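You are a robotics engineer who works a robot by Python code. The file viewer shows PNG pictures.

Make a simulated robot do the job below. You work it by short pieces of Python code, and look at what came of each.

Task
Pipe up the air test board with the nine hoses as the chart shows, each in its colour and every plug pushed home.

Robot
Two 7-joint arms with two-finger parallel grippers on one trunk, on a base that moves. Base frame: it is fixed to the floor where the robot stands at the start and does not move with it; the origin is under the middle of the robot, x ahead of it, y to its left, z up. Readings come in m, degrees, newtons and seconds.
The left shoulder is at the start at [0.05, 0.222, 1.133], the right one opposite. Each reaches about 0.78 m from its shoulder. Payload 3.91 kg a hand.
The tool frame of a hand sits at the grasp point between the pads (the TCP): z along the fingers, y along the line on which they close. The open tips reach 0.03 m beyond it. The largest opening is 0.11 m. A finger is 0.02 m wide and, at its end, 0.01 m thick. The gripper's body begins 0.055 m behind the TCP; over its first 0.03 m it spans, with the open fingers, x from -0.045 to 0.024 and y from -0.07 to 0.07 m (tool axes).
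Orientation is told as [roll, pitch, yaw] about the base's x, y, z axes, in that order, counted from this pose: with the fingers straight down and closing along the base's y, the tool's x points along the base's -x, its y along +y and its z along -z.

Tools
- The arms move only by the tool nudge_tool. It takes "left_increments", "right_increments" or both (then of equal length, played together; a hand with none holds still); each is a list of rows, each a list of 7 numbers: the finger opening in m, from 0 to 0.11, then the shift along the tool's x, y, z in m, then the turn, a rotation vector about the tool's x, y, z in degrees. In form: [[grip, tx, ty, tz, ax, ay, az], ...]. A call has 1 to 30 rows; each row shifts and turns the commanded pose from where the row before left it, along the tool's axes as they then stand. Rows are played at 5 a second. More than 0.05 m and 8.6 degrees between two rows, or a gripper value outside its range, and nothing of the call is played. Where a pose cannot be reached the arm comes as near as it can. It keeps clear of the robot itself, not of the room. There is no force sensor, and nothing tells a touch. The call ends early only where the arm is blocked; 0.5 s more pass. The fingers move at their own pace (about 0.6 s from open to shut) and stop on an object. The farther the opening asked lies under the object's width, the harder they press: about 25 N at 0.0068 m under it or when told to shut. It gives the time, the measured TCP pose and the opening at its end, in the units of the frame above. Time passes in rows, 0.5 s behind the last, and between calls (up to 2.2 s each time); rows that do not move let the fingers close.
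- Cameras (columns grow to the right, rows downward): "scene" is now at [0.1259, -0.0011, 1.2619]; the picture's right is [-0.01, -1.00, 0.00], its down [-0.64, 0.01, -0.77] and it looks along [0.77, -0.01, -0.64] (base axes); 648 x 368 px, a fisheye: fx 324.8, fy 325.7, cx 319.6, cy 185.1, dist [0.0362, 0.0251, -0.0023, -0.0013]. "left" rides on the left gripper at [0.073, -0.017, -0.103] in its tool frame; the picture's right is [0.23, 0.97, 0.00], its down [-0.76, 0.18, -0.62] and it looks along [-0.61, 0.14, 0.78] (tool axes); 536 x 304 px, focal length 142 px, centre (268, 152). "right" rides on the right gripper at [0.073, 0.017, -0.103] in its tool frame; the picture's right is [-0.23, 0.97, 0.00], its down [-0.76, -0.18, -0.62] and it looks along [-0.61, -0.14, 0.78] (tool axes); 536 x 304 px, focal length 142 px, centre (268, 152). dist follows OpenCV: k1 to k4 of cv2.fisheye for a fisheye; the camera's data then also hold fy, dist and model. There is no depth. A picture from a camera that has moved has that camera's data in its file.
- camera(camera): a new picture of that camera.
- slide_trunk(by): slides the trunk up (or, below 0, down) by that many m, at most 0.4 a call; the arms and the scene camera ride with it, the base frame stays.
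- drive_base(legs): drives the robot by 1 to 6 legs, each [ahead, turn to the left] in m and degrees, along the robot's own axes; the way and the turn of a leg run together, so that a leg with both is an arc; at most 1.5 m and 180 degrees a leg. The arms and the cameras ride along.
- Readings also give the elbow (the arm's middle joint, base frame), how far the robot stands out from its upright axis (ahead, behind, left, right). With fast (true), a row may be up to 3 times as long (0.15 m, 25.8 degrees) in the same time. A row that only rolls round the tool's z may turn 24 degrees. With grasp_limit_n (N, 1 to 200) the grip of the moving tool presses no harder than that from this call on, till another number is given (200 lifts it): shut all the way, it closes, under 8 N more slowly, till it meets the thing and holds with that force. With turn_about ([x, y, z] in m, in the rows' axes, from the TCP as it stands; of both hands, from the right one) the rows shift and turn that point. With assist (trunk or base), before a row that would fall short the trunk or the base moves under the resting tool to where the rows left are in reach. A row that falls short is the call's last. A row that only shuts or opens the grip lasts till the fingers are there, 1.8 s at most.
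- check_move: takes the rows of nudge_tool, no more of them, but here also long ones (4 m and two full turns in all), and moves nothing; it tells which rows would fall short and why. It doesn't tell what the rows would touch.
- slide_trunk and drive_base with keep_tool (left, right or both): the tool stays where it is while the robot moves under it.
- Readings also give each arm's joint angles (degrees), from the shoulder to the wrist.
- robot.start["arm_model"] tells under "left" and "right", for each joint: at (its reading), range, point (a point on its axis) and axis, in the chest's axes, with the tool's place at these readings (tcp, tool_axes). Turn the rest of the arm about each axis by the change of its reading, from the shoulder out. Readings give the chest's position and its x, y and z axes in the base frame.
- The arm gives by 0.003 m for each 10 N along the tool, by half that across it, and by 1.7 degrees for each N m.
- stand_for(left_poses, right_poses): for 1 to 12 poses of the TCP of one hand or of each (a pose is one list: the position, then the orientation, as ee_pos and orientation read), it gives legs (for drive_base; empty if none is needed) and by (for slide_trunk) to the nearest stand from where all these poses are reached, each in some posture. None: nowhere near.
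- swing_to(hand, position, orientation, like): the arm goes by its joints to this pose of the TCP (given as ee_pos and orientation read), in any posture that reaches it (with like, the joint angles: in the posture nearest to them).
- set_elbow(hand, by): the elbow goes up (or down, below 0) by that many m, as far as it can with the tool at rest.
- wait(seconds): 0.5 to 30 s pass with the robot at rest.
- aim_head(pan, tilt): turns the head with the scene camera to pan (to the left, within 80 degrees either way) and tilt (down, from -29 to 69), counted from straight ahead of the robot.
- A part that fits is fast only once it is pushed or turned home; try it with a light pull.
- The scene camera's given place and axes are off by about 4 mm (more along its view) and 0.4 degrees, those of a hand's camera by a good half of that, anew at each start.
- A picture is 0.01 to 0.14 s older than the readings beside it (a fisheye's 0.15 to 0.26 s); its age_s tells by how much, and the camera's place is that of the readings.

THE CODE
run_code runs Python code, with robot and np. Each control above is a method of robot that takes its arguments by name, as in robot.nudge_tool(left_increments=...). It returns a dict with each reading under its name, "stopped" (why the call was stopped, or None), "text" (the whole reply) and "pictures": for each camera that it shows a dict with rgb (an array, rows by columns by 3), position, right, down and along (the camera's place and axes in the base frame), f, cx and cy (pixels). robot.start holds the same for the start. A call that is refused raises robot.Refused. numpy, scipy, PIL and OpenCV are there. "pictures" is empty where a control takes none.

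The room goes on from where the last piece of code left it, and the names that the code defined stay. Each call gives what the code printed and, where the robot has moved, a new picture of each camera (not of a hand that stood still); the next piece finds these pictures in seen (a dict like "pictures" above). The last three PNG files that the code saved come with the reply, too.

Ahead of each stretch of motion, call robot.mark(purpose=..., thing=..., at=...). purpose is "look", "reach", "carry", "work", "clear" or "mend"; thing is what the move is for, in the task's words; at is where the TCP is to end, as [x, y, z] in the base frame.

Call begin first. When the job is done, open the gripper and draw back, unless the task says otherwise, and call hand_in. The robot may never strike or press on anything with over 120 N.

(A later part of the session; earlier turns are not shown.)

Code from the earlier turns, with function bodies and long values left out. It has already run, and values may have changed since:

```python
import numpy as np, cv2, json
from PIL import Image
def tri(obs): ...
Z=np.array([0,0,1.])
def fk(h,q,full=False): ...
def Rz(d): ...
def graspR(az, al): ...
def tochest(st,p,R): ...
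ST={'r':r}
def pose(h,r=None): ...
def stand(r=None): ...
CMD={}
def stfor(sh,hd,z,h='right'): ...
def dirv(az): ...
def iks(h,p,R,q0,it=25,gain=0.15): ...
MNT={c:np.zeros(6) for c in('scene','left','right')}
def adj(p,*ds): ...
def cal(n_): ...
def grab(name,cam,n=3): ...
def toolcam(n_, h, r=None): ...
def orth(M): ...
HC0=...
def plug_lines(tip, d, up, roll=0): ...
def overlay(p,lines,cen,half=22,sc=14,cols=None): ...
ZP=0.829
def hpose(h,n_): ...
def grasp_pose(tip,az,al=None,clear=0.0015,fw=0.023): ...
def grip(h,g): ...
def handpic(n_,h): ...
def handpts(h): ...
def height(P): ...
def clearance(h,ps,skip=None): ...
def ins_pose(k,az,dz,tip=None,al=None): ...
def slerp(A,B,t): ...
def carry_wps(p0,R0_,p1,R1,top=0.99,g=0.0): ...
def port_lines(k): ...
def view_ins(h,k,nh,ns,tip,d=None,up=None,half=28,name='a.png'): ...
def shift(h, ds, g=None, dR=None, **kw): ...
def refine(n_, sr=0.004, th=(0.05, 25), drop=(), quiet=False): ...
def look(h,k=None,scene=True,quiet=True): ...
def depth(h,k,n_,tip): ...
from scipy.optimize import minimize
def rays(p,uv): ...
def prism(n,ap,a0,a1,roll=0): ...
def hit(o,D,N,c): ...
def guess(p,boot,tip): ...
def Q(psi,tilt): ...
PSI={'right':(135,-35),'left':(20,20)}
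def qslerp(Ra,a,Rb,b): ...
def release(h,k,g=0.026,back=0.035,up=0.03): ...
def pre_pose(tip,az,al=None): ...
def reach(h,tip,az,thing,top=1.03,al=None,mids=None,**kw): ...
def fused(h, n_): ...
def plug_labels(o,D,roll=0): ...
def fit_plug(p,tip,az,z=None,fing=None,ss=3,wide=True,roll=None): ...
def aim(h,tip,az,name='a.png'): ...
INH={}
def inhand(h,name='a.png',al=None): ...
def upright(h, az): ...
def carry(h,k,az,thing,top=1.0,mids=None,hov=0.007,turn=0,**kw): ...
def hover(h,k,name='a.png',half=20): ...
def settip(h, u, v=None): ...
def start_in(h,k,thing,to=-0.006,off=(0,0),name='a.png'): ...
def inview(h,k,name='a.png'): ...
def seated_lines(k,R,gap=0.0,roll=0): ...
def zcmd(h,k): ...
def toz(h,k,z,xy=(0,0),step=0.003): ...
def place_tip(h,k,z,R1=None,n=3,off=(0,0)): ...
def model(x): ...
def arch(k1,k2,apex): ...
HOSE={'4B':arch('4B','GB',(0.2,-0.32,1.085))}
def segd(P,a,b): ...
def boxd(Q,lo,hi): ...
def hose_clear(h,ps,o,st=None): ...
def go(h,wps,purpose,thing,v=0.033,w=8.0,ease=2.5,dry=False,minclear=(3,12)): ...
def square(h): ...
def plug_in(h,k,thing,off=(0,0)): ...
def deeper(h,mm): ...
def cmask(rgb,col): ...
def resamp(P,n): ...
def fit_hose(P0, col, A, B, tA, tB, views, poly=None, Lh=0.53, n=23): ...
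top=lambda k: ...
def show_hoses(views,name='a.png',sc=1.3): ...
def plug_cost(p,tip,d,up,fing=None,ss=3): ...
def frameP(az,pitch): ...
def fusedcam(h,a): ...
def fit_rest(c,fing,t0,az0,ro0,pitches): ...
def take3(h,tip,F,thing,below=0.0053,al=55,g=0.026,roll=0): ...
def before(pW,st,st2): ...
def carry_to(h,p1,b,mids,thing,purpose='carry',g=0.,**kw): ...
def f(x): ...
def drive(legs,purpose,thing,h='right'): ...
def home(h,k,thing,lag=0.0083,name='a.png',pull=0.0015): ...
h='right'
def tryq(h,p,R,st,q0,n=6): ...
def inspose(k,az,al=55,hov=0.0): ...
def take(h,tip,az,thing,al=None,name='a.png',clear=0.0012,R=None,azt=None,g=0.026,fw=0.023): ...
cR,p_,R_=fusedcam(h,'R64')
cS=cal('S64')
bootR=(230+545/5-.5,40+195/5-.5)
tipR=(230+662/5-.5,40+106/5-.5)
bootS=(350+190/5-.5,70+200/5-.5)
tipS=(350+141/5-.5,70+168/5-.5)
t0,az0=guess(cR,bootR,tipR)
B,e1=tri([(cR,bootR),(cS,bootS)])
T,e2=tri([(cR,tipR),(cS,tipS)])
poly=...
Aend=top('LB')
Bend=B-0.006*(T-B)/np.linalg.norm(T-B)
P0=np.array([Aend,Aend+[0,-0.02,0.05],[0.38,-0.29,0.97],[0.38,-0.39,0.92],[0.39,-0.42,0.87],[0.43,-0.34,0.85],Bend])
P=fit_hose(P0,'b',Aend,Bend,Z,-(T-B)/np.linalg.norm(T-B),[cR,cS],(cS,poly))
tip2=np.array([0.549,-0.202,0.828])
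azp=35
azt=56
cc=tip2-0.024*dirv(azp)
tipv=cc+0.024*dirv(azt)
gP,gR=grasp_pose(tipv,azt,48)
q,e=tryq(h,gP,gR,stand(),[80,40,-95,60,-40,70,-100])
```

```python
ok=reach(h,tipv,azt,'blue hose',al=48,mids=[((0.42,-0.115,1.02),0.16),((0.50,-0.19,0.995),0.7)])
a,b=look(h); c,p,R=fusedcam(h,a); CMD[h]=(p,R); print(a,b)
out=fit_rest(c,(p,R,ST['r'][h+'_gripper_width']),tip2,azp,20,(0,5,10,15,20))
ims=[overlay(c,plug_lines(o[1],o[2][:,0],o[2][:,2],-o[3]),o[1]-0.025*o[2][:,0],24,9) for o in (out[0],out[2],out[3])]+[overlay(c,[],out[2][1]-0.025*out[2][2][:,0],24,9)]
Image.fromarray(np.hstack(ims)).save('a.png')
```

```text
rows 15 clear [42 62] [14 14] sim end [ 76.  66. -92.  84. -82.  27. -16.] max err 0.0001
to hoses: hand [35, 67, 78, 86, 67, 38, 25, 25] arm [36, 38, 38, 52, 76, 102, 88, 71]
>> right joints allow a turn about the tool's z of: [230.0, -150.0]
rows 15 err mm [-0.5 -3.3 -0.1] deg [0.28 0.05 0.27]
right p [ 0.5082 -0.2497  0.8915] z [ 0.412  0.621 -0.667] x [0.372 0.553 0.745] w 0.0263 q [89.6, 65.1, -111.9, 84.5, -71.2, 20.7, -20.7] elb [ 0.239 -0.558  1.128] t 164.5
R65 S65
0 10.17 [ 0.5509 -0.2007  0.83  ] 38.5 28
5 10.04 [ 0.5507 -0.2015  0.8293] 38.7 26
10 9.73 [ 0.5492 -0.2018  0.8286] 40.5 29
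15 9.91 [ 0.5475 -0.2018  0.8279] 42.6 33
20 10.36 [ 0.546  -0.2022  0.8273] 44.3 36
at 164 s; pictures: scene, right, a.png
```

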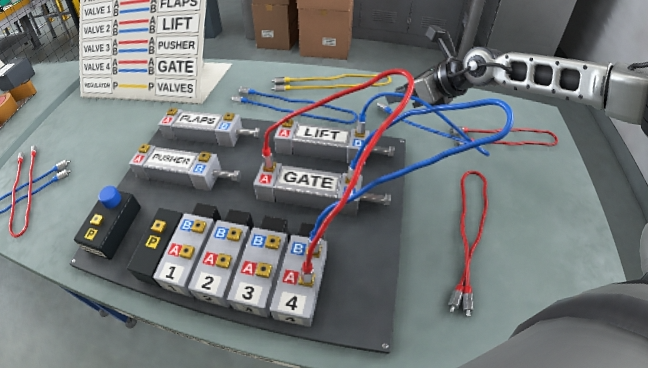

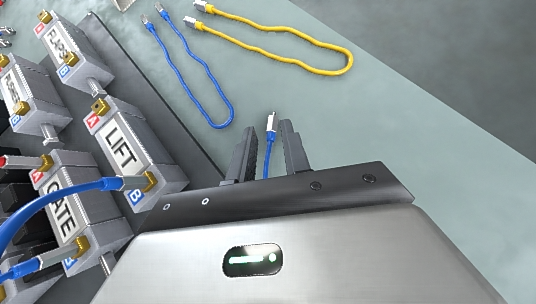

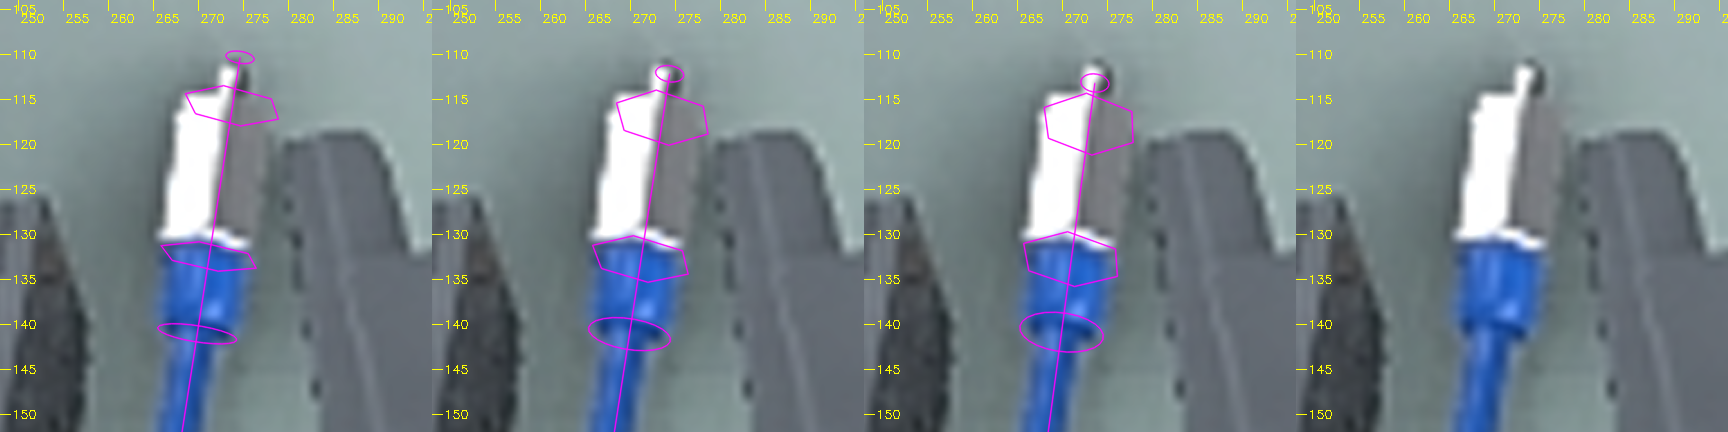

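```python
def fit3(cs,t0,az0,pit0,ro0):
    F0=frameP(az0,pit0); cfs=[plug_cost(c,t0,F0[:,0],F0[:,2],f) for c,f in cs]; n=len(cs)
    def un(x): G=frameP(az0+3*x[3],pit0+3*x[4]); return t0+1e-3*(F0@x[:3])+0.025*(G[:,0]-F0[:,0]),G,ro0+10*x[5]
    def cost(x):
        t,G,ro=un(x); s=0
        for i,cf in enumerate(cfs):
            o=np.zeros(3) if i==0 else 1e-3*(x[4+2*i]*np.array(cs[i][0]['right'])+x[5+2*i]*np.array(cs[i][0]['down']))
            s+=cf(t+o,G,ro)+0.1*(o@o)*1e6
        return s
    x=np.zeros(4+2*n)
    for k in range(3): s_=minimize(cost,x,method='Nelder-Mead',options=dict(initial_simplex=np.r_[[x],x+np.eye(len(x))*(0.9 if k==0 else -.6 if k==1 else .4)],maxfev=220)); x=s_.x
    t,G,ro=un(x); print(t,'az',round(az0+3*x[3],1),'pitch',round(pit0+3*x[4],1),'roll',round(ro),x[6:].round(1),round(s_.fun,2)); return t,az0+3*x[3],pit0+3*x[4],ro
res=fit3([(c,(p,R,ST['r'][h+'_gripper_width'])),(cR,None)],out[2][1],40.5,10,29)
t,azp,pit,ro=res; F=frameP(azp,pit); L=plug_lines(t,F[:,0],F[:,2],-ro)
Image.fromarray(np.hstack([overlay(v,L,t-0.025*F[:,0],24,10) for v in (c,cR,cS)])).save('a.png')
```

```text
[ 0.5487 -0.2002  0.8262] az 41.8 pitch 10.1 roll 45 [-1.  -0.5] 21.51
at 164 s; pictures: a.png
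```

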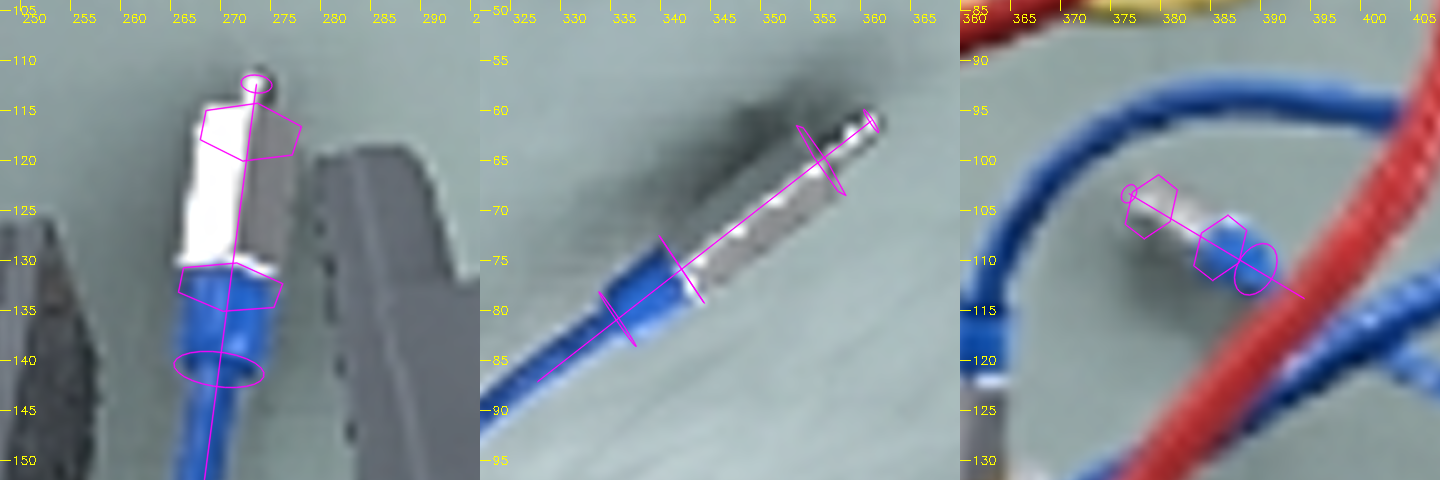

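```python
t=np.array([0.549,-0.2012,0.8278]); F1=frameP(41,10); F2=frameP(53,10); tv=t-0.024*F1[:,0]+0.024*F2[:,0]
take3(h,tv,F2,'blue hose',below=0.0068,g=0.027,roll=30)
```

```text
>> right joints allow a turn about the tool's z of: [230.0, -160.0]
rows 8 err mm [-0.1  1.4  0.6] deg [-0.24  0.01 -0.29]
right p [ 0.5224 -0.2267  0.854 ] z [ 0.428  0.56  -0.71 ] x [0.429 0.566 0.705] w 0.0125 q [88.0, 56.5, -116.0, 77.3, -77.2, 18.1, -9.5] elb [ 0.26  -0.511  1.121] t 166.4
in hand [ 8.   0.6 44.8] [0.576 0.    0.818] corner 3.1
at 166 s; pictures: scene, right, a.png
```

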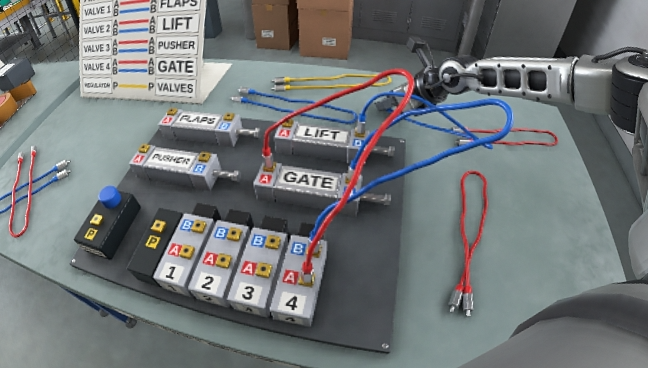

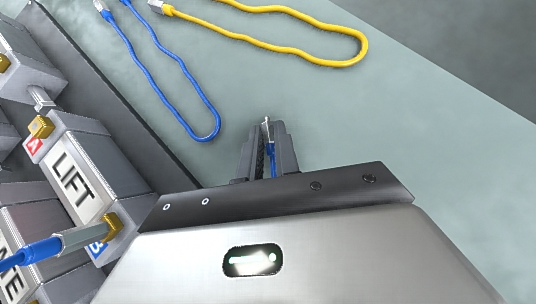

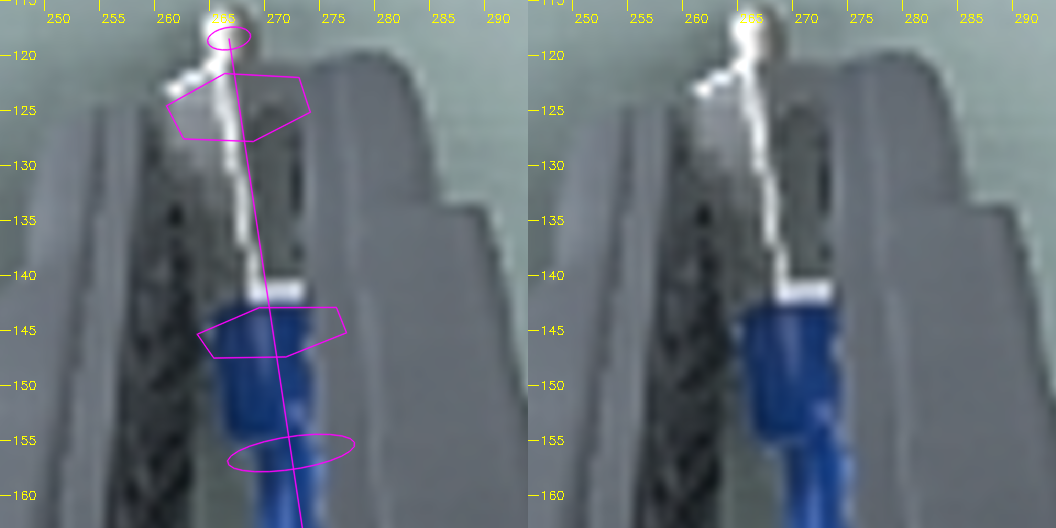

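```python
INH[h]['tip']=INH[h]['tip']+0.0014*INH[h]['d']; settip(h,266.6)
HL=HOSE.pop('LB')
M=[((0.52,-0.215,0.915),0.05),((0.45,-0.075,1.035),0.38),((0.30,0.03,1.06),0.72),((0.16,0.0,0.975),0.97)]
carry(h,'2B',-102,'blue hose',mids=M,dry=True)
```

```text
rows 30 clear [ 7 32] [0 0] sim end [  96.  -12. -110.   61.  -62.  107.   21.] max err 0.0002
to hoses: hand [146, 131, 107, 81, 84, 97, 112, 125, 111, 108, 93, 77, 82, 88, 72] arm [102, 105, 102, 90, 72, 53, 36, 33, 44, 60, 67, 67, 63, 54, 42]
NOT RUN: every row is in reach
at 166 s; pictures: scene
```

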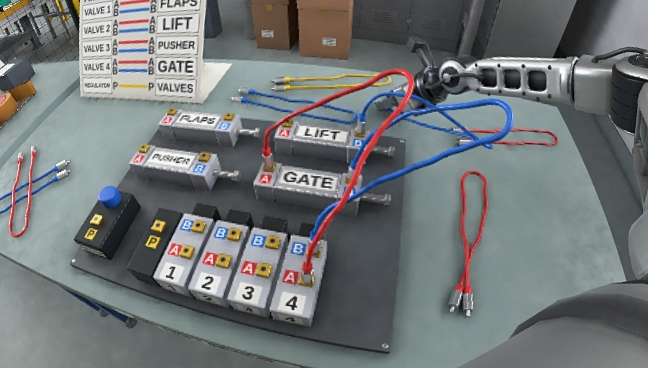

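```python
carry(h,'2B',-102,'blue hose',mids=M)
```

```text
rows 30 clear [ 7 32] [0 0] sim end [  96.  -12. -110.   61.  -62.  107.   21.] max err 0.0002
to hoses: hand [146, 131, 107, 81, 84, 97, 112, 125, 111, 108, 93, 77, 82, 88, 72] arm [102, 105, 102, 90, 72, 53, 36, 33, 44, 60, 67, 67, 63, 54, 42]
>> right joints allow a turn about the tool's z of: [160.0, -190.0]
rows 30 err mm [0.3 3.7 2.1] deg [-0.06  0.01 -0.35]
right p [ 0.1452 -0.009   0.9317] z [-0.123 -0.563 -0.817] x [ 0.175  0.798 -0.576] w 0.0125 q [100.1, -14.8, -116.8, 59.1, -54.0, 104.3, 18.8] elb [ 0.184 -0.179  1.176] t 173.4
marks ['h1A', 'l1A', 'h1B', 'l1B', 'h2A', 'l2A', 'h2B', 'l2B', 'lGA']
tip-hole mm [-0.3  2.8  8.7] axis [-0.    -0.002 -1.   ] hole px resid [-0.17  0.23]
at 174 s; pictures: scene, right, a.png
```

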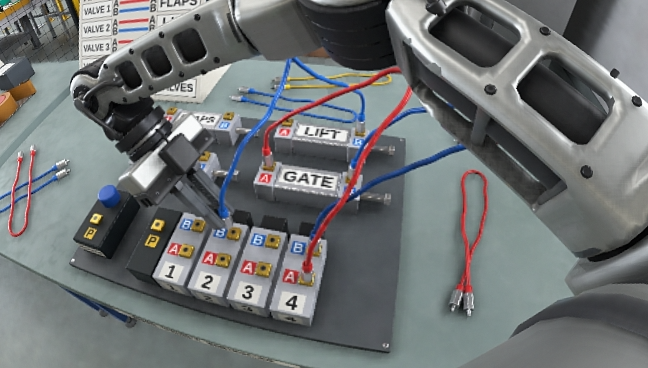

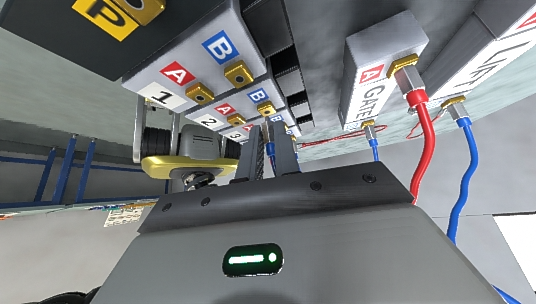

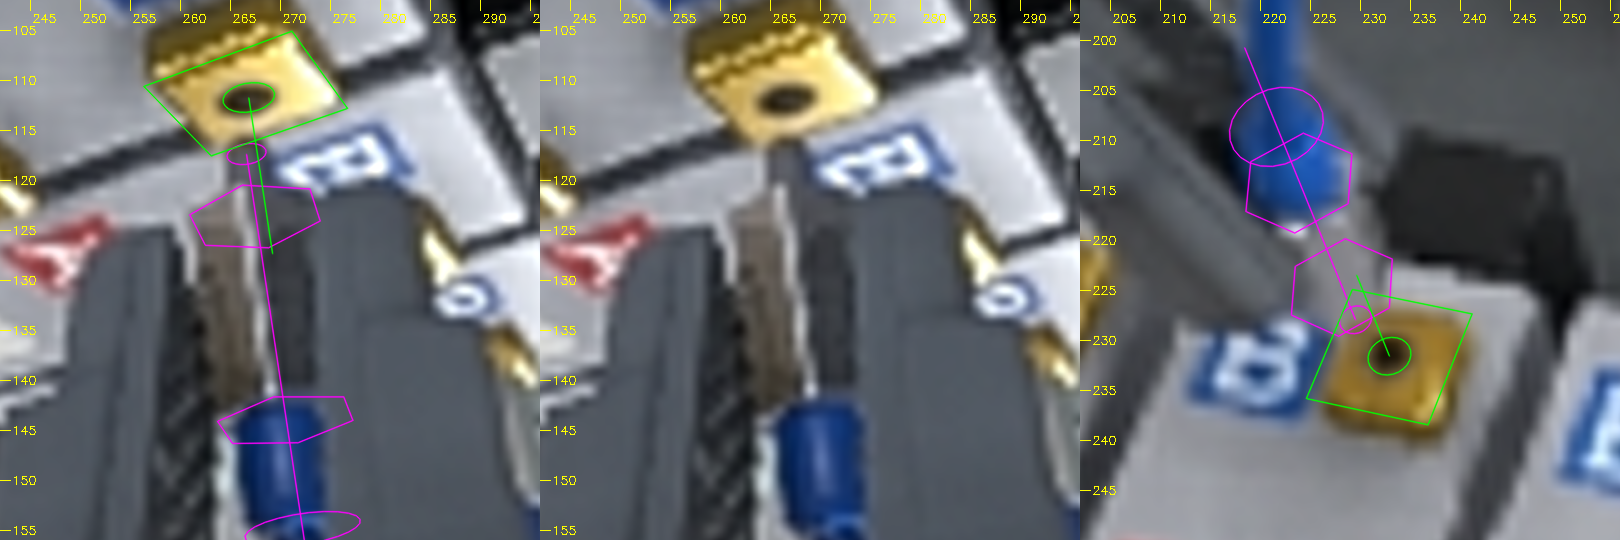

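```python
plug_in(h,'2B','blue hose')
```

```text
correct [-0.3  2.8  8.7]
>> right joints allow a turn about the tool's z of: [160.0, -190.0]
rows 6 err mm [-1.  -0.3  3.6] deg [-0.18  0.22 -0.02]
right p [ 0.144  -0.0129  0.9186] z [-0.127 -0.567 -0.814] x [ 0.173  0.796 -0.581] w 0.0124 q [98.6, -14.4, -117.6, 59.5, -54.7, 103.2, 18.7] elb [ 0.185 -0.177  1.167] t 175.0
tip-hole [-0.5 -0.9 -3.2] lag [-0.3 -0.8  4.3]
>> right joints allow a turn about the tool's z of: [160.0, -190.0]
rows 9 err mm [ 0.1 -0.8 -3.2] deg [-0.18  0.22 -0.02]
right p [ 0.1451 -0.0135  0.9128] z [-0.127 -0.567 -0.814] x [ 0.173  0.796 -0.581] w 0.0124 q [98.2, -14.6, -117.7, 59.3, -55.1, 102.9, 18.8] elb [ 0.186 -0.174  1.164] t 177.0
tip-hole [-0.3 -0.8 -8.1] lag [-0.1 -0.7 -1.7]
at 177 s; pictures: scene, right, a.png, b.png
```

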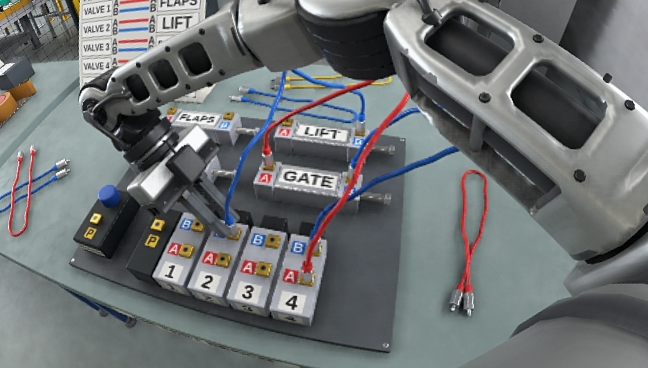

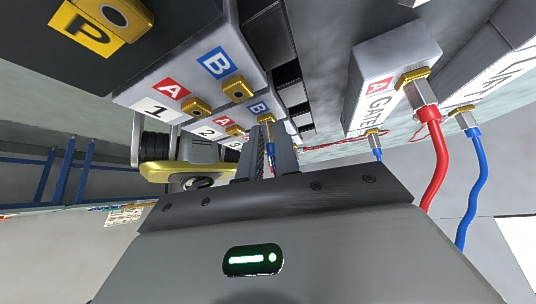

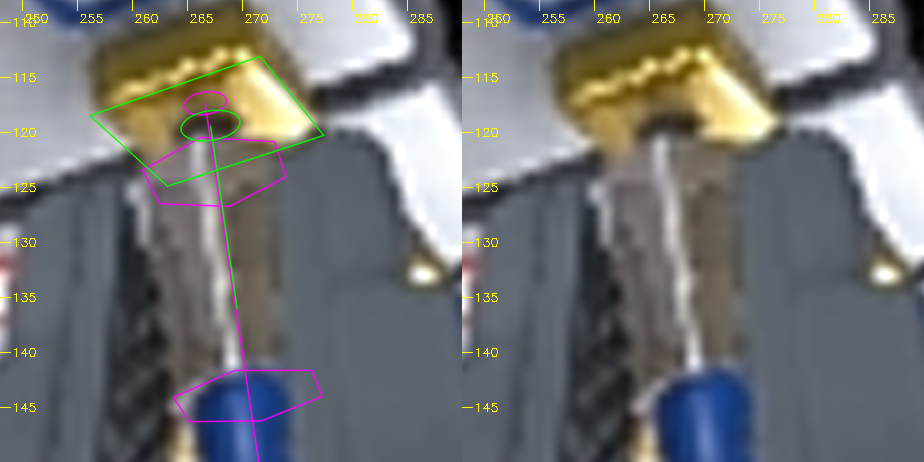

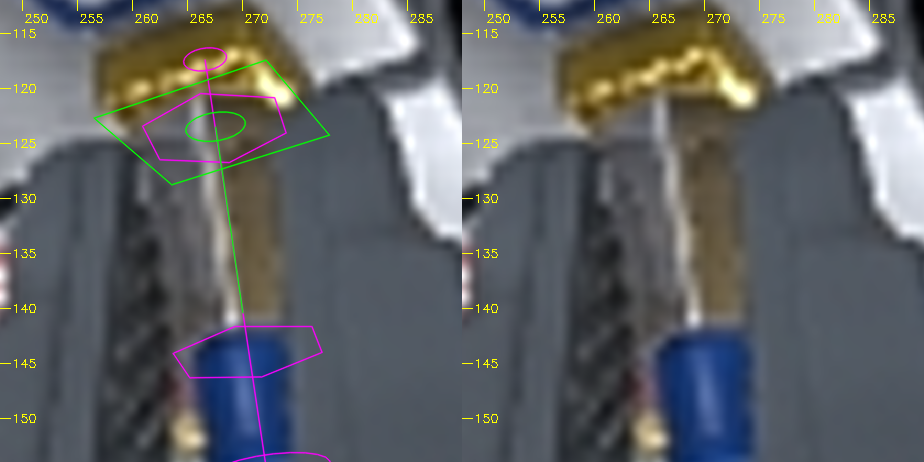

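```python
release(h,'2B'); a,b=look(h); CMD[h]=fused(h,a)[:2]; print(a,b)
grab('Lx2','left',2); refine('Lx2',quiet=True)
views=[cal(b),cal(a),cal('Lx2')]
HOSE['2B']=fit_hose(arch('2B','LB',(0.28,-0.07,1.09)),'b',top('2B'),top('LB'),Z,Z,views); print(HOSE['2B'][::3].round(3).tolist())
show_hoses(views,'a.png',1.0)
```

```text
>> right joints allow a turn about the tool's z of: [160.0, -190.0]
rows 5 err mm [ 0.6  0.3 -1.5] deg [-0.09 -0.3  -0.17]
right p [0.1498 0.0074 0.9731] z [-0.121 -0.565 -0.816] x [ 0.18   0.796 -0.578] w 0.0263 q [102.8, -17.7, -114.1, 51.6, -53.2, 110.9, 16.1] elb [ 0.168 -0.168  1.185] t 179.3
R70 S70
[[0.141, -0.032, 0.916], [0.149, -0.04, 0.954], [0.172, -0.054, 0.983], [0.208, -0.064, 0.994], [0.244, -0.055, 1.005], [0.26, -0.037, 1.036], [0.274, -0.038, 1.071], [0.291, -0.071, 1.083], [0.289, -0.101, 1.058], [0.292, -0.125, 1.027], [0.318, -0.147, 1.007], [0.347, -0.164, 0.984], [0.372, -0.173, 0.955], [0.382, -0.175, 0.916]]
at 179 s; pictures: scene, right, a.png
```

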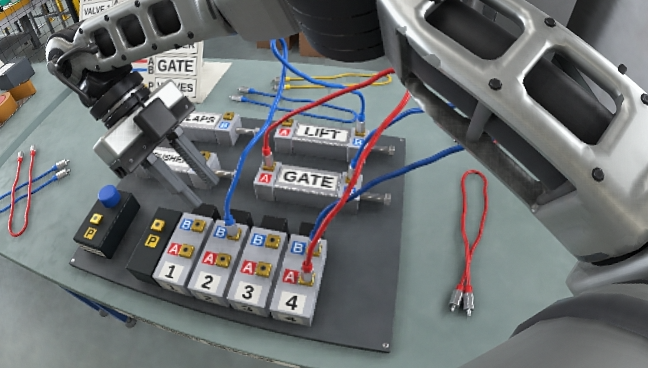

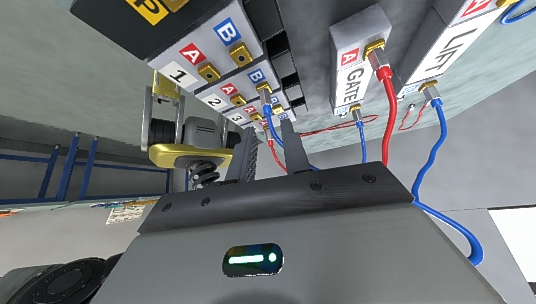

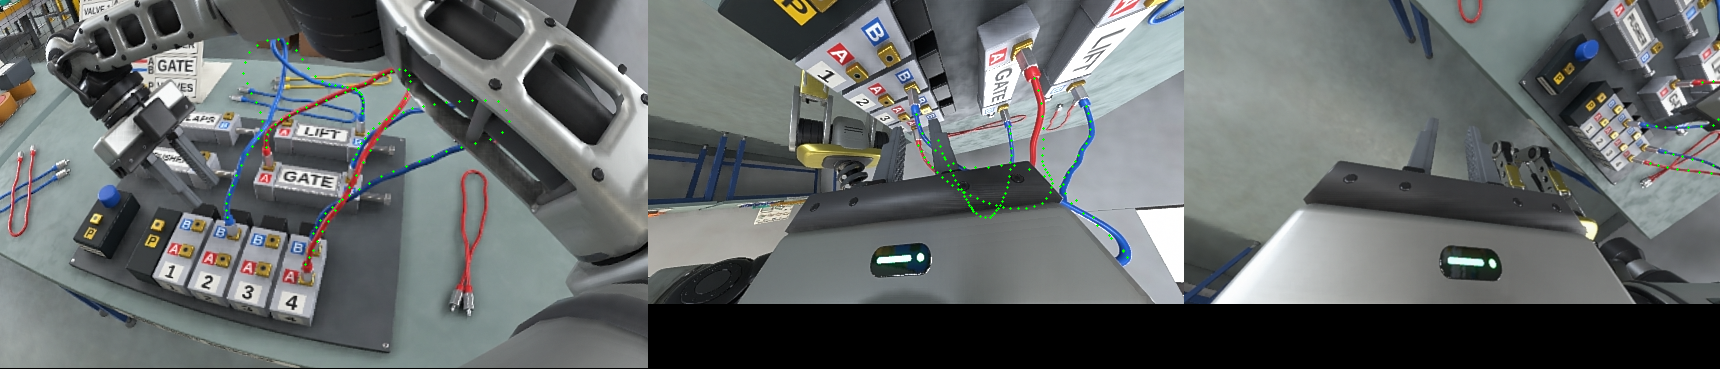

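```python
ap,e=tri([(views[0],(279,42)),(views[1],(478,252))]); print(ap,e)
poly=np.array([(229,213),(229,195),(238,165),(255,140),(270,118),(280,90),(285,60),(282,42),(274,42),(276,52),(290,68),(320,80),(350,89),(361,98),(362,114)],float)
P0=np.array([top('2B'),(0.15,-0.04,0.955),(0.18,-0.055,0.985),(0.23,-0.062,1.01),(0.28,-0.06,1.04),ap+[0.0,0,0],(0.33,-0.06,1.04),(0.33,-0.11,1.01),(0.35,-0.16,0.98),(0.375,-0.175,0.95),top('LB')])
HOSE['2B']=fit_hose(P0,'b',top('2B'),top('LB'),Z,Z,views[:2],(views[0],poly)); print(HOSE['2B'][::3].round(3).tolist())
show_hoses(views[:2],'a.png',1.5)
```

```text
[ 0.2908 -0.0713  1.0811] [[-1.0, -2.1], [-4.3, -3.9]]
[[0.141, -0.032, 0.916], [0.147, -0.042, 0.954], [0.169, -0.053, 0.984], [0.207, -0.061, 0.992], [0.245, -0.068, 1.001], [0.265, -0.078, 1.031], [0.266, -0.083, 1.07], [0.287, -0.066, 1.08], [0.299, -0.075, 1.047], [0.303, -0.107, 1.024], [0.32, -0.138, 1.006], [0.347, -0.156, 0.983], [0.37, -0.17, 0.954], [0.382, -0.175, 0.916]]
at 179 s; pictures: a.png
```

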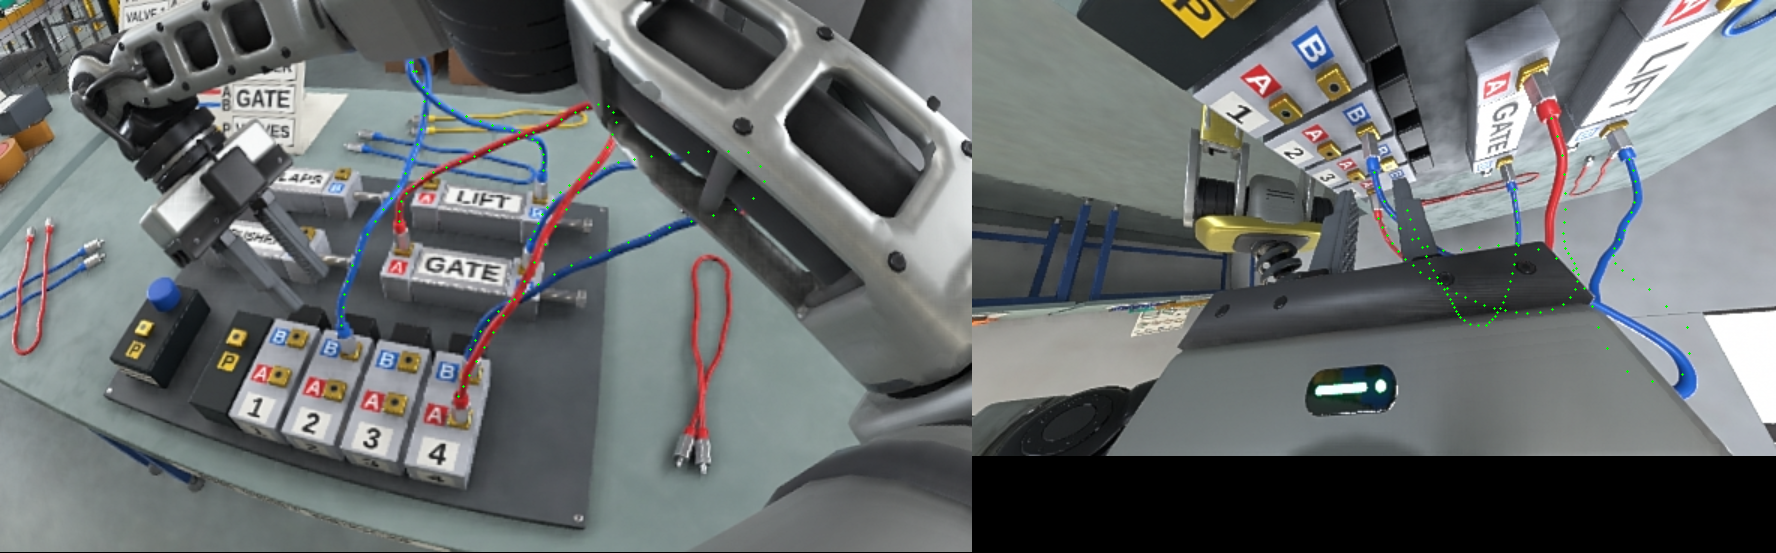

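```python
def hc(h,p,R,q,st):
    P=np.vstack(list(HOSE.values())); c=HC0[h][0]; pts=fk(h,q,True)[2]@Rz(st[2]).T+[st[0],st[1],st[3]]; Q_=(P-p)@R
    hand=min(boxd(Q_,[-0.01,-0.025,-0.06],[0.01,0.025,0.03]).min(),boxd(Q_,[-0.045,-0.075,-0.125],[0.028,0.075,-0.055]).min(),segd(Q_,c*[1.12,1,1.1],np.array([0.04,0,-0.14])).min()-0.022,segd(Q_,np.array([0,0,-0.12]),np.array([0,0,-0.19])).min()-0.05)
    return round(hand*1e3),round(1e3*min(segd(P,pts[3],pts[5]).min()-0.045,segd(P,pts[1],pts[3]).min()-0.055)),pts[3]
def gpose(c,az,al=55): return grasp_pose(np.array([c[0],c[1],ZP])+0.023*dirv(az),az,al,0.0012)
def chain(h,st,poses,q0,steps=8,pr=True):
    q=np.array(q0,float); out=[]; prev=None
    for nm,(p,R),b in poses:
        if prev is None: q,e=tryq(h,p,R,st,q)
        else:
            f=qslerp(prev[1],prev[2],R,b)
            for t in np.linspace(0,1,steps+1)[1:]: q,e=iks(h,*tochest(st,prev[0]+(p-prev[0])*t+[0,0,0.12*np.sin(np.pi*t)],f(t)),q)
            q,e=tryq(h,p,R,st,q,2)
        a,b_,el=hc(h,p,R,q,st); prev=(p,R,b); out.append((nm,q.copy(),e,a,b_))
        if pr: print('  ',nm,q.round(0).astype(int).tolist(),'e',round(e*1e3,1),'hand',a,'arm',b_,'elb',el.round(2))
    return out
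for hd,shx in ((30,-0.015),(60,0.01)):
  for shy in (0.05,0.15,0.25):
    for z in (1.16,):
        s=stfor((shx,shy),hd,z); print('heading',hd,'shoulder y',shy,'z',z,s.round(3))
        chain('right',s,[('Bm',gpose((0.506,0.108),72),(72,55)),('PB',inspose('PB',-90,hov=-0.008),(90,-35)),('Bm2',gpose((0.54,0.1),60),(60,55)),('3B',inspose('3B',-25,hov=-0.008),(155,-35))],[80,55,-100,55,-45,80,-90])
```

```text
heading 30 shoulder y 0.05 z 1.16 [-0.169  0.217 30.     1.16 ]
   Bm [60, 70, -89, 63, -17, 42, -97] e 0.0 hand 89 arm -29 elb [ 0.21 -0.13  1.1 ]
   PB [92, 57, -110, 117, -98, 108, 1] e 0.1 hand 114 arm 19 elb [ 0.26 -0.07  1.16]
   Bm2 [59, 69, -88, 63, -18, 32, -90] e 0.1 hand 95 arm -31 elb [ 0.21 -0.13  1.1 ]
   3B [71, 144, -126, 141, -161, 34, -92] e 100.8 hand 17 arm 39 elb [-0.11 -0.22  1.23]
heading 30 shoulder y 0.15 z 1.16 [-0.169  0.317 30.     1.16 ]
   Bm [57, 73, -92, 49, -8, 58, -108] e 0.0 hand 89 arm -26 elb [ 0.2  -0.05  1.1 ]
   PB [82, 79, -101, 125, -110, 110, -13] e 0.1 hand 114 arm 45 elb [ 0.19 -0.06  1.15]
   Bm2 [63, 73, -100, 50, -1, 47, -104] e 0.0 hand 95 arm -24 elb [ 0.21 -0.04  1.11]
   3B [52, 144, -114, 141, -161, 31, -81] e 49.9 hand 17 arm 74 elb [-0.08 -0.11  1.3 ]
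heading 30 shoulder y 0.25 z 1.16 [-0.169  0.417 30.     1.16 ]
   Bm [52, 59, -102, 5, 8, 88, -115] e 6.7 hand 89 arm 69 elb [0.22 0.1  1.05]
   PB [70, 39, -92, 5, -112, 97, -85] e 239.1 hand 114 arm 228 elb [0.27 0.22 1.08]
   Bm2 [47, 60, -47, 8, -40, 77, -105] e 4.0 hand 95 arm 65 elb [0.22 0.1  1.06]
   3B [11, 134, -118, 126, -68, -39, -162] e 0.1 hand 17 arm 119 elb [0.06 0.03 1.35]
heading 60 shoulder y 0.05 z 1.16 [-0.207  0.118 60.     1.16 ]
   Bm [75, 98, -124, 72, 20, 38, -120] e 0.1 hand 89 arm 3 elb [ 0.25 -0.12  1.16]
   PB [-30, 108, 1, 122, -87, 91, 7] e 0.1 hand 114 arm 92 elb [ 0.29 -0.03  1.23]
   Bm2 [103, 103, -142, 72, 7, 26, -106] e 0.2 hand 95 arm -4 elb [ 0.24 -0.14  1.13]
   3B [56, 144, -128, 141, -161, 41, -59] e 132.1 hand 17 arm 17 elb [ 0.07 -0.22  1.28]
heading 60 shoulder y 0.15 z 1.16 [-0.207  0.218 60.     1.16 ]
   Bm [85, 103, -140, 59, 20, 54, -123] e 0.1 hand 89 arm -20 elb [ 0.24 -0.04  1.15]
   PB [-14, 129, -40, 130, -87, 60, -2] e 0.1 hand 114 arm 196 elb [0.25 0.08 1.33]
   Bm2 [119, 117, -140, 60, -23, 44, -94] e 0.1 hand 95 arm -30 elb [ 0.2  -0.07  1.09]
   3B [-56, 98, -94, 141, -50, -98, -145] e 25.5 hand 17 arm 65 elb [0.28 0.02 1.17]
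heading 60 shoulder y 0.25 z 1.16 [-0.207  0.318 60.     1.16 ]
   Bm [132, 117, -142, 31, -31, 78, -108] e 0.1 hand 89 arm 33 elb [0.2  0.04 1.06]
   PB [47, 126, -91, 131, -108, 79, -18] e 0.0 hand 114 arm 162 elb [0.17 0.02 1.27]
   Bm2 [139, 121, -129, 34, -49, 70, -96] e 0.1 hand 95 arm 42 elb [0.2  0.05 1.04]
   3B [24, 144, -144, 132, -58, -35, -163] e 54.2 hand 17 arm 99 elb [0.11 0.06 1.37]
at 179 s; pictures: none, as the robot has not moved
```

```python
ql=ST['r']['left_joint angles']; print(ql,PSI['left'],CMD['left'][0],pose('left')[0])
for hd,shx in ((-30,-0.015),):
  for shy in (0.1,0.16,0.22,0.28):
    for z in (1.135,1.2):
        s=stfor((shx,shy),hd,z,'left'); print('heading',hd,'shoulder y',shy,'z',z,s.round(3))
        d=hd-stand()[2]; pl=Rz(d)@(pose('left')[0]-[stand()[0],stand()[1],0])+[s[0],s[1],z-stand()[3]]
        chain('left',s,[('now',(pl,Rz(d)@pose('left')[1]),(PSI['left'][0]+d,PSI['left'][1])),('Bm',gpose((0.506,0.108),66),(66,55)),('PB',inspose('PB',-100,hov=-0.008),(80,-35)),('Bm2',gpose((0.54,0.1),55),(55,55)),('3B',inspose('3B',-25,hov=-0.008),(155,-35))],ql)
```

```text
[130.7, 104.0, -91.7, 109.9, -87.0, 108.9, 3.9] (np.float64(26.563550753576216), 20) [-0.1547  0.3553  1.1   ] [-0.1538  0.356   1.1008]
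heading -30 shoulder y 0.1 z 1.135 [ -0.169  -0.067 -30.      1.135]
   now [126, 104, -88, 110, -86, 108, 4] e 0.1 hand 234 arm 224 elb [0.1  0.38 1.1 ]
   Bm [77, 44, -103, 68, -136, 99, 129] e 0.0 hand 85 arm 86 elb [0.27 0.16 1.08]
   PB [84, 105, -99, 119, -62, 60, 111] e 0.0 hand 113 arm 222 elb [0.08 0.38 1.14]
   Bm2 [78, 44, -106, 68, -140, 90, 122] e 0.0 hand 95 arm 92 elb [0.27 0.16 1.08]
   3B [-20, -7, 10, 141, -161, 88, 169] e 157.9 hand 17 arm 39 elb [-0.1   0.11  0.85]
heading -30 shoulder y 0.1 z 1.2 [ -0.169  -0.067 -30.      1.2  ]
   now [126, 104, -88, 110, -86, 108, 4] e 0.1 hand 265 arm 265 elb [0.1  0.38 1.17]
   Bm [69, 38, -103, 57, -137, 92, 131] e 0.1 hand 85 arm 73 elb [0.27 0.13 1.11]
   PB [74, 100, -103, 114, -61, 47, 104] e 0.0 hand 113 arm 222 elb [0.11 0.37 1.2 ]
   Bm2 [70, 38, -106, 57, -141, 83, 125] e 0.0 hand 95 arm 79 elb [0.27 0.13 1.11]
   3B [-40, -7, 5, 141, -161, 63, 169] e 121.1 hand 17 arm 78 elb [-0.18  0.16  0.96]
heading -30 shoulder y 0.16 z 1.135 [ -0.169  -0.007 -30.      1.135]
   now [126, 104, -88, 110, -86, 108, 4] e 0.1 hand 291 arm 259 elb [0.1  0.44 1.1 ]
   Bm [77, 33, -104, 60, -133, 101, 129] e 0.0 hand 85 arm 89 elb [0.28 0.16 1.07]
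   PB [82, 96, -96, 122, -68, 54, 124] e 0.0 hand 113 arm 222 elb [0.12 0.42 1.13]
   Bm2 [79, 34, -108, 59, -135, 91, 123] e 0.1 hand 95 arm 95 elb [0.28 0.16 1.08]
   3B [-19, -10, 5, 141, -161, 87, 169] e 169.1 hand 17 arm 77 elb [-0.11  0.16  0.85]
heading -30 shoulder y 0.16 z 1.2 [ -0.169  -0.007 -30.      1.2  ]
   now [126, 104, -88, 110, -86, 108, 4] e 0.1 hand 316 arm 297 elb [0.1  0.44 1.17]
   Bm [69, 27, -103, 47, -135, 93, 129] e 0.2 hand 85 arm 76 elb [0.26 0.13 1.1 ]
   PB [71, 92, -99, 117, -69, 43, 118] e 0.0 hand 113 arm 222 elb [0.14 0.41 1.19]
   Bm2 [71, 27, -108, 47, -137, 84, 124] e 0.1 hand 95 arm 81 elb [0.27 0.14 1.1 ]
   3B [-35, -9, 2, 141, -161, 69, 169] e 143.3 hand 17 arm 108 elb [-0.17  0.2   0.95]
heading -30 shoulder y 0.22 z 1.135 [ -0.169   0.053 -30.      1.135]
   now [126, 104, -88, 110, -86, 108, 4] e 0.1 hand 348 arm 302 elb [0.1 0.5 1.1]
   Bm [77, 21, -105, 46, -130, 100, 127] e 0.2 hand 85 arm 88 elb [0.27 0.16 1.07]
   PB [79, 86, -93, 122, -75, 51, 137] e 0.0 hand 113 arm 222 elb [0.17 0.46 1.13]
   Bm2 [79, 21, -110, 46, -131, 91, 121] e 0.1 hand 95 arm 94 elb [0.27 0.16 1.07]
   3B [-19, -20, 3, 141, -161, 87, 169] e 193.3 hand 17 arm 116 elb [-0.13  0.17  0.86]
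heading -30 shoulder y 0.22 z 1.2 [ -0.169   0.053 -30.      1.2  ]
   now [126, 104, -88, 110, -86, 108, 4] e 0.1 hand 370 arm 336 elb [0.1  0.5  1.17]
   Bm [68, 12, -103, 27, -134, 91, 124] e 0.0 hand 85 arm 68 elb [0.24 0.12 1.09]
   PB [69, 82, -94, 118, -79, 41, 133] e 0.0 hand 113 arm 223 elb [0.18 0.44 1.18]
   Bm2 [70, 13, -109, 27, -133, 82, 119] e 0.1 hand 95 arm 74 elb [0.25 0.12 1.09]
   3B [-32, -11, -1, 141, -161, 72, 169] e 171.5 hand 17 arm 146 elb [-0.16  0.24  0.94]
heading -30 shoulder y 0.28 z 1.135 [ -0.169   0.113 -30.      1.135]
   now [126, 104, -88, 110, -86, 108, 4] e 0.1 hand 407 arm 348 elb [0.1  0.56 1.1 ]
   Bm [74, 1, -105, 14, -130, 94, 117] e 0.1 hand 85 arm 71 elb [0.22 0.12 1.05]
   PB [78, 74, -90, 120, -82, 50, 149] e 0.0 hand 113 arm 223 elb [0.21 0.47 1.11]
   Bm2 [75, 3, -110, 17, -128, 86, 112] e 0.2 hand 95 arm 80 elb [0.23 0.13 1.05]
   3B [-19, -20, -2, 141, -161, 86, 169] e 216.6 hand 17 arm 161 elb [-0.13  0.23  0.86]
heading -30 shoulder y 0.28 z 1.2 [ -0.169   0.113 -30.      1.2  ]
   now [126, 104, -88, 110, -86, 108, 4] e 0.1 hand 425 arm 379 elb [0.1  0.56 1.17]
   Bm [70, 6, -107, 24, -129, 92, 126] e 19.5 hand 85 arm 72 elb [0.23 0.15 1.09]
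   PB [68, 71, -92, 116, -87, 42, 146] e 0.1 hand 113 arm 223 elb [0.22 0.47 1.16]
   Bm2 [67, -3, -115, 5, -125, 77, 111] e 22.9 hand 95 arm 63 elb [0.2  0.11 1.08]
   3B [69, -20, -78, 5, -109, 59, 169] e 358.1 hand 17 arm -38 elb [0.15 0.05 1.1 ]
at 179 s; pictures: none, as the robot has not moved
```

```python
s0=stand()
for hd,z in ((-25,1.2),(-32,1.2),(-32,1.16)):
    s=np.array([s0[0],s0[1],hd,z]); print('heading',hd,z)
    d=hd-s0[2]; pl=Rz(d)@(pose('left')[0]-[s0[0],s0[1],0])+[s[0],s[1],z-s0[3]]
    o=chain('left',s,[('now',(pl,Rz(d)@pose('left')[1]),(PSI['left'][0]+d,PSI['left'][1])),('Bm',gpose((0.506,0.108),66),(66,55)),('PB',inspose('PB',-100,hov=-0.008),(80,-35)),('Bm2',gpose((0.54,0.1),55),(55,55)),('hold',(np.array([0.2,0.1,1.08]),graspR(100,-15)),(100,-15))],ql)
qh=o[-1][1]
for x,hd in ((-0.168,30),(-0.168,15),(-0.22,30),(-0.25,10)):
  for z in (1.135,1.2):
    q=qh.copy(); ph,Rh=np.array([0.2,0.1,1.08]),graspR(100,-15)
    for t in np.linspace(0,1,8): q,e=iks('left',*tochest(np.array([-0.168+(x+0.168)*t,s0[1],-32+(hd+32)*t,z]),ph,Rh),q)
    s=np.array([x,s0[1],hd,z]); print('x',x,'heading',hd,z)
    chain('left',s,[('hold',(ph,Rh),(100,-15)),('3B-35',inspose('3B',-35,hov=-0.008),(145,-35)),('3B-20',inspose('3B',-20,hov=-0.008),(160,-35))],q)
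```

```text
heading -25 1.2
   now [126, 104, -88, 110, -86, 108, 4] e 0.1 hand 154 arm 226 elb [0.06 0.24 1.17]
   Bm [68, 51, -105, 62, -141, 80, 125] e 0.0 hand 85 arm 42 elb [0.23 0.07 1.12]
   PB [79, 105, -108, 94, -50, 65, 76] e 0.0 hand 113 arm 222 elb [0.04 0.24 1.2 ]
   Bm2 [68, 52, -105, 60, -146, 71, 119] e 0.0 hand 95 arm 47 elb [0.23 0.08 1.12]
   hold [98, 127, -80, 126, -72, 98, 128] e 0.1 hand 149 arm 236 elb [-0.07  0.25  1.18]
heading -32 1.2
   now [126, 104, -88, 110, -86, 108, 4] e 0.1 hand 114 arm 203 elb [0.11 0.21 1.17]
   Bm [68, 63, -108, 70, -140, 79, 130] e 0.0 hand 85 arm 45 elb [0.25 0.08 1.14]
   PB [86, 117, -113, 95, -52, 68, 74] e 0.1 hand 113 arm 217 elb [0.04 0.23 1.2 ]
   Bm2 [65, 63, -104, 68, -147, 71, 123] e 0.0 hand 95 arm 51 elb [0.24 0.08 1.13]
   hold [98, 139, -78, 127, -71, 100, 123] e 0.1 hand 149 arm 217 elb [-0.07  0.22  1.17]
heading -32 1.16
   now [126, 104, -88, 110, -86, 108, 4] e 0.1 hand 99 arm 171 elb [0.11 0.21 1.13]
   Bm [73, 67, -107, 76, -141, 84, 127] e 0.0 hand 85 arm 53 elb [0.24 0.09 1.12]
   PB [90, 120, -107, 98, -56, 76, 80] e 0.1 hand 113 arm 189 elb [0.02 0.23 1.16]
   Bm2 [70, 68, -102, 74, -147, 76, 119] e 0.0 hand 95 arm 59 elb [0.24 0.1  1.11]
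   hold [94, 136, -68, 124, -65, 104, 125] e 0.1 hand 149 arm 189 elb [-0.06  0.23  1.15]
x -0.168 heading 30 1.135
   hold [102, 30, -83, 80, -69, 96, 124] e 0.1 hand 149 arm 251 elb [-0.07  0.23  1.19]
   3B-35 [129, 6, -142, 131, 18, -19, 112] e 0.2 hand 11 arm 113 elb [-0.04  0.13  1.31]
   3B-20 [121, 10, -133, 134, 37, -39, 104] e 0.2 hand 20 arm 122 elb [-0.03  0.15  1.28]
x -0.168 heading 30 1.2
   hold [96, 32, -87, 85, -73, 88, 124] e 0.0 hand 149 arm 250 elb [-0.08  0.24  1.23]
   3B-35 [116, 10, -144, 113, -51, 2, 169] e 75.8 hand 11 arm 102 elb [-0.02  0.16  1.31]
   3B-20 [100, 15, -130, 129, 29, -49, 94] e 0.2 hand 20 arm 122 elb [-0.02  0.19  1.24]
x -0.168 heading 15 1.135
   hold [101, 54, -81, 97, -69, 97, 133] e 0.1 hand 149 arm 251 elb [-0.06  0.27  1.18]
   3B-35 [124, 43, -144, 125, -61, 17, 169] e 109.1 hand 11 arm 111 elb [-0.04  0.24  1.25]
   3B-20 [97, 38, -115, 141, 42, -64, 82] e 19.7 hand 20 arm 103 elb [0.02 0.23 1.16]
x -0.168 heading 15 1.2
   hold [96, 56, -86, 101, -74, 88, 131] e 0.1 hand 149 arm 250 elb [-0.06  0.27  1.22]
   3B-35 [109, 44, -144, 119, -71, 9, 169] e 113.3 hand 11 arm 116 elb [-0.02  0.25  1.26]
   3B-20 [103, 25, -139, 139, 19, -57, 108] e 0.0 hand 20 arm 122 elb [0.05 0.18 1.25]
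x -0.22 heading 30 1.135
   hold [102, 19, -85, 63, -71, 97, 117] e 0.1 hand 149 arm 251 elb [-0.08  0.2   1.2 ]
   3B-35 [128, 2, -143, 119, 22, -11, 110] e 0.1 hand 11 arm 113 elb [-0.07  0.11  1.31]
   3B-20 [128, -1, -139, 123, 35, -24, 113] e 0.1 hand 20 arm 122 elb [-0.07  0.09  1.31]
x -0.22 heading 30 1.2
   hold [96, 22, -88, 68, -73, 90, 117] e 0.0 hand 149 arm 250 elb [-0.09  0.21  1.23]
   3B-35 [115, 4, -144, 106, -47, 2, 169] e 52.7 hand 11 arm 102 elb [-0.05  0.14  1.31]
   3B-20 [111, 3, -138, 118, 30, -34, 106] e 0.1 hand 20 arm 122 elb [-0.04  0.13  1.29]
x -0.25 heading 10 1.135
   hold [101, 48, -82, 80, -73, 98, 126] e 0.0 hand 149 arm 250 elb [-0.07  0.24  1.18]
   3B-35 [122, 37, -144, 114, -55, 16, 169] e 88.3 hand 11 arm 100 elb [-0.06  0.21  1.25]
   3B-20 [119, 36, -144, 110, -46, 13, 169] e 138.9 hand 20 arm 92 elb [-0.05  0.2   1.24]
x -0.25 heading 10 1.2
   hold [96, 50, -87, 85, -75, 90, 125] e 0.1 hand 149 arm 251 elb [-0.08  0.25  1.22]
   3B-35 [109, 37, -144, 109, -62, 9, 169] e 91.0 hand 11 arm 99 elb [-0.03  0.21  1.27]
   3B-20 [106, 36, -144, 106, -52, 5, 169] e 136.5 hand 20 arm 93 elb [-0.03  0.2   1.25]
at 179 s; pictures: none, as the robot has not moved
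```

```python
s=np.array([s0[0],s0[1],-30,1.17]); 
o=chain('left',s,[('Bm',gpose((0.506,0.108),66),(66,55)),('PB',inspose('PB',-100,hov=-0.008),(80,-35)),('Bm2',gpose((0.54,0.1),55),(55,55)),('hold',(np.array([0.2,0.08,1.08]),graspR(110,-15)),(110,-15))],[73,63,-107,73,39,-84,-53])
qh=o[-1][1]
for x,hd in ((-0.168,30),(-0.22,30),(-0.25,10)):
  for z in (1.135,1.2):
    q=qh.copy(); ph,Rh=np.array([0.2,0.08,1.08]),graspR(110,-15)
    for t in np.linspace(0,1,8): q,e=iks('left',*tochest(np.array([-0.168+(x+0.168)*t,s0[1],-32+(hd+32)*t,z]),ph,Rh),q)
    s=np.array([x,s0[1],hd,z]); print('x',x,'heading',hd,z)
    chain('left',s,[('hold',(ph,Rh),(110,-15)),('3B-35',inspose('3B',-35,hov=-0.008),(145,-35)),('3B-20',inspose('3B',-20,hov=-0.008),(160,-35))],q)
```

```text
   Bm [71, 63, -106, 73, 39, -83, -54] e 0.1 hand 85 arm 51 elb [0.24 0.09 1.12]
   PB [88, 116, -108, 97, 125, -73, -101] e 0.1 hand 113 arm 201 elb [0.03 0.24 1.17]
   Bm2 [68, 63, -101, 71, 32, -75, -61] e 0.0 hand 95 arm 57 elb [0.24 0.09 1.11]
   hold [97, 133, -71, 129, 112, -100, -39] e 0.1 hand 128 arm 201 elb [-0.06  0.23  1.15]
x -0.168 heading 30 1.135
   hold [101, 30, -82, 85, 109, -93, -42] e 0.0 hand 128 arm 237 elb [-0.07  0.23  1.19]
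   3B-35 [85, 33, -101, 131, 55, -55, 43] e 0.0 hand 11 arm 113 elb [-0.09  0.25  1.11]
   3B-20 [84, 28, -101, 134, 45, -67, 65] e 0.0 hand 20 arm 122 elb [-0.06  0.23  1.1 ]
x -0.168 heading 30 1.2
   hold [96, 32, -86, 89, 105, -86, -42] e 0.2 hand 128 arm 237 elb [-0.08  0.24  1.23]
   3B-35 [74, 33, -104, 126, 43, -52, 41] e 0.0 hand 11 arm 113 elb [-0.09  0.24  1.12]
   3B-20 [73, 28, -104, 129, 33, -64, 63] e 0.0 hand 20 arm 122 elb [-0.08  0.23  1.11]
x -0.22 heading 30 1.135
   hold [101, 20, -83, 68, 107, -94, -48] e 0.0 hand 128 arm 237 elb [-0.09  0.2   1.19]
   3B-35 [86, 28, -99, 119, 62, -52, 36] e 0.0 hand 11 arm 113 elb [-0.11  0.23  1.11]
   3B-20 [85, 24, -99, 123, 50, -62, 59] e 0.0 hand 20 arm 122 elb [-0.1   0.22  1.11]
x -0.22 heading 30 1.2
   hold [95, 22, -86, 73, 104, -87, -48] e 0.0 hand 128 arm 237 elb [-0.09  0.21  1.23]
   3B-35 [76, 27, -102, 115, 51, -49, 35] e 0.0 hand 11 arm 113 elb [-0.12  0.22  1.13]
   3B-20 [74, 24, -102, 118, 39, -60, 58] e 0.0 hand 20 arm 122 elb [-0.11  0.21  1.12]
x -0.25 heading 10 1.135
   hold [101, 48, -81, 85, 106, -96, -40] e 0.1 hand 128 arm 237 elb [-0.07  0.24  1.18]
   3B-35 [84, 51, -98, 130, 55, -56, 44] e 0.0 hand 11 arm 113 elb [-0.08  0.25  1.11]
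   3B-20 [83, 45, -99, 133, 45, -67, 67] e 0.0 hand 20 arm 122 elb [-0.06  0.23  1.11]
x -0.25 heading 10 1.2
   hold [96, 50, -86, 89, 103, -87, -40] e 0.1 hand 128 arm 237 elb [-0.08  0.25  1.22]
   3B-35 [74, 49, -101, 125, 42, -51, 46] e 0.0 hand 11 arm 113 elb [-0.08  0.24  1.14]
   3B-20 [73, 44, -102, 128, 33, -63, 68] e 0.0 hand 20 arm 122 elb [-0.06  0.23  1.13]
at 179 s; pictures: none, as the robot has not moved
```

```python
print(MNT)
carry_to('right',(0.37,-0.43,1.13),(80,30),[((0.16,0.02,1.07),0.1),((0.22,-0.10,1.17),0.4),((0.32,-0.32,1.17),0.85)],'red hose',purpose='reach',g=0.028,dry=True,v=0.04)
```

```text
{'scene': array([ 0.0001, -0.0009, -0.0017, -0.0046, -0.0003,  0.0036]), 'left': array([ 0.0008, -0.0003,  0.0018, -0.0002,  0.0025, -0.0012]), 'right': array([-0.0001, -0.0025, -0.0013, -0.0038,  0.0008,  0.003 ])}
rows 19 clear [ 70 129] [0 0] sim end [114.  91. -81.  96. -66.  99. -37.] max err 0.0002
to hoses: hand [28, 57, 92, 65, 74, 76, 80, 113, 155, 175] arm [64, 91, 102, 107, 113, 123, 137, 147, 152, 153]
NOT RUN: every row is in reach
at 179 s; pictures: scene
```

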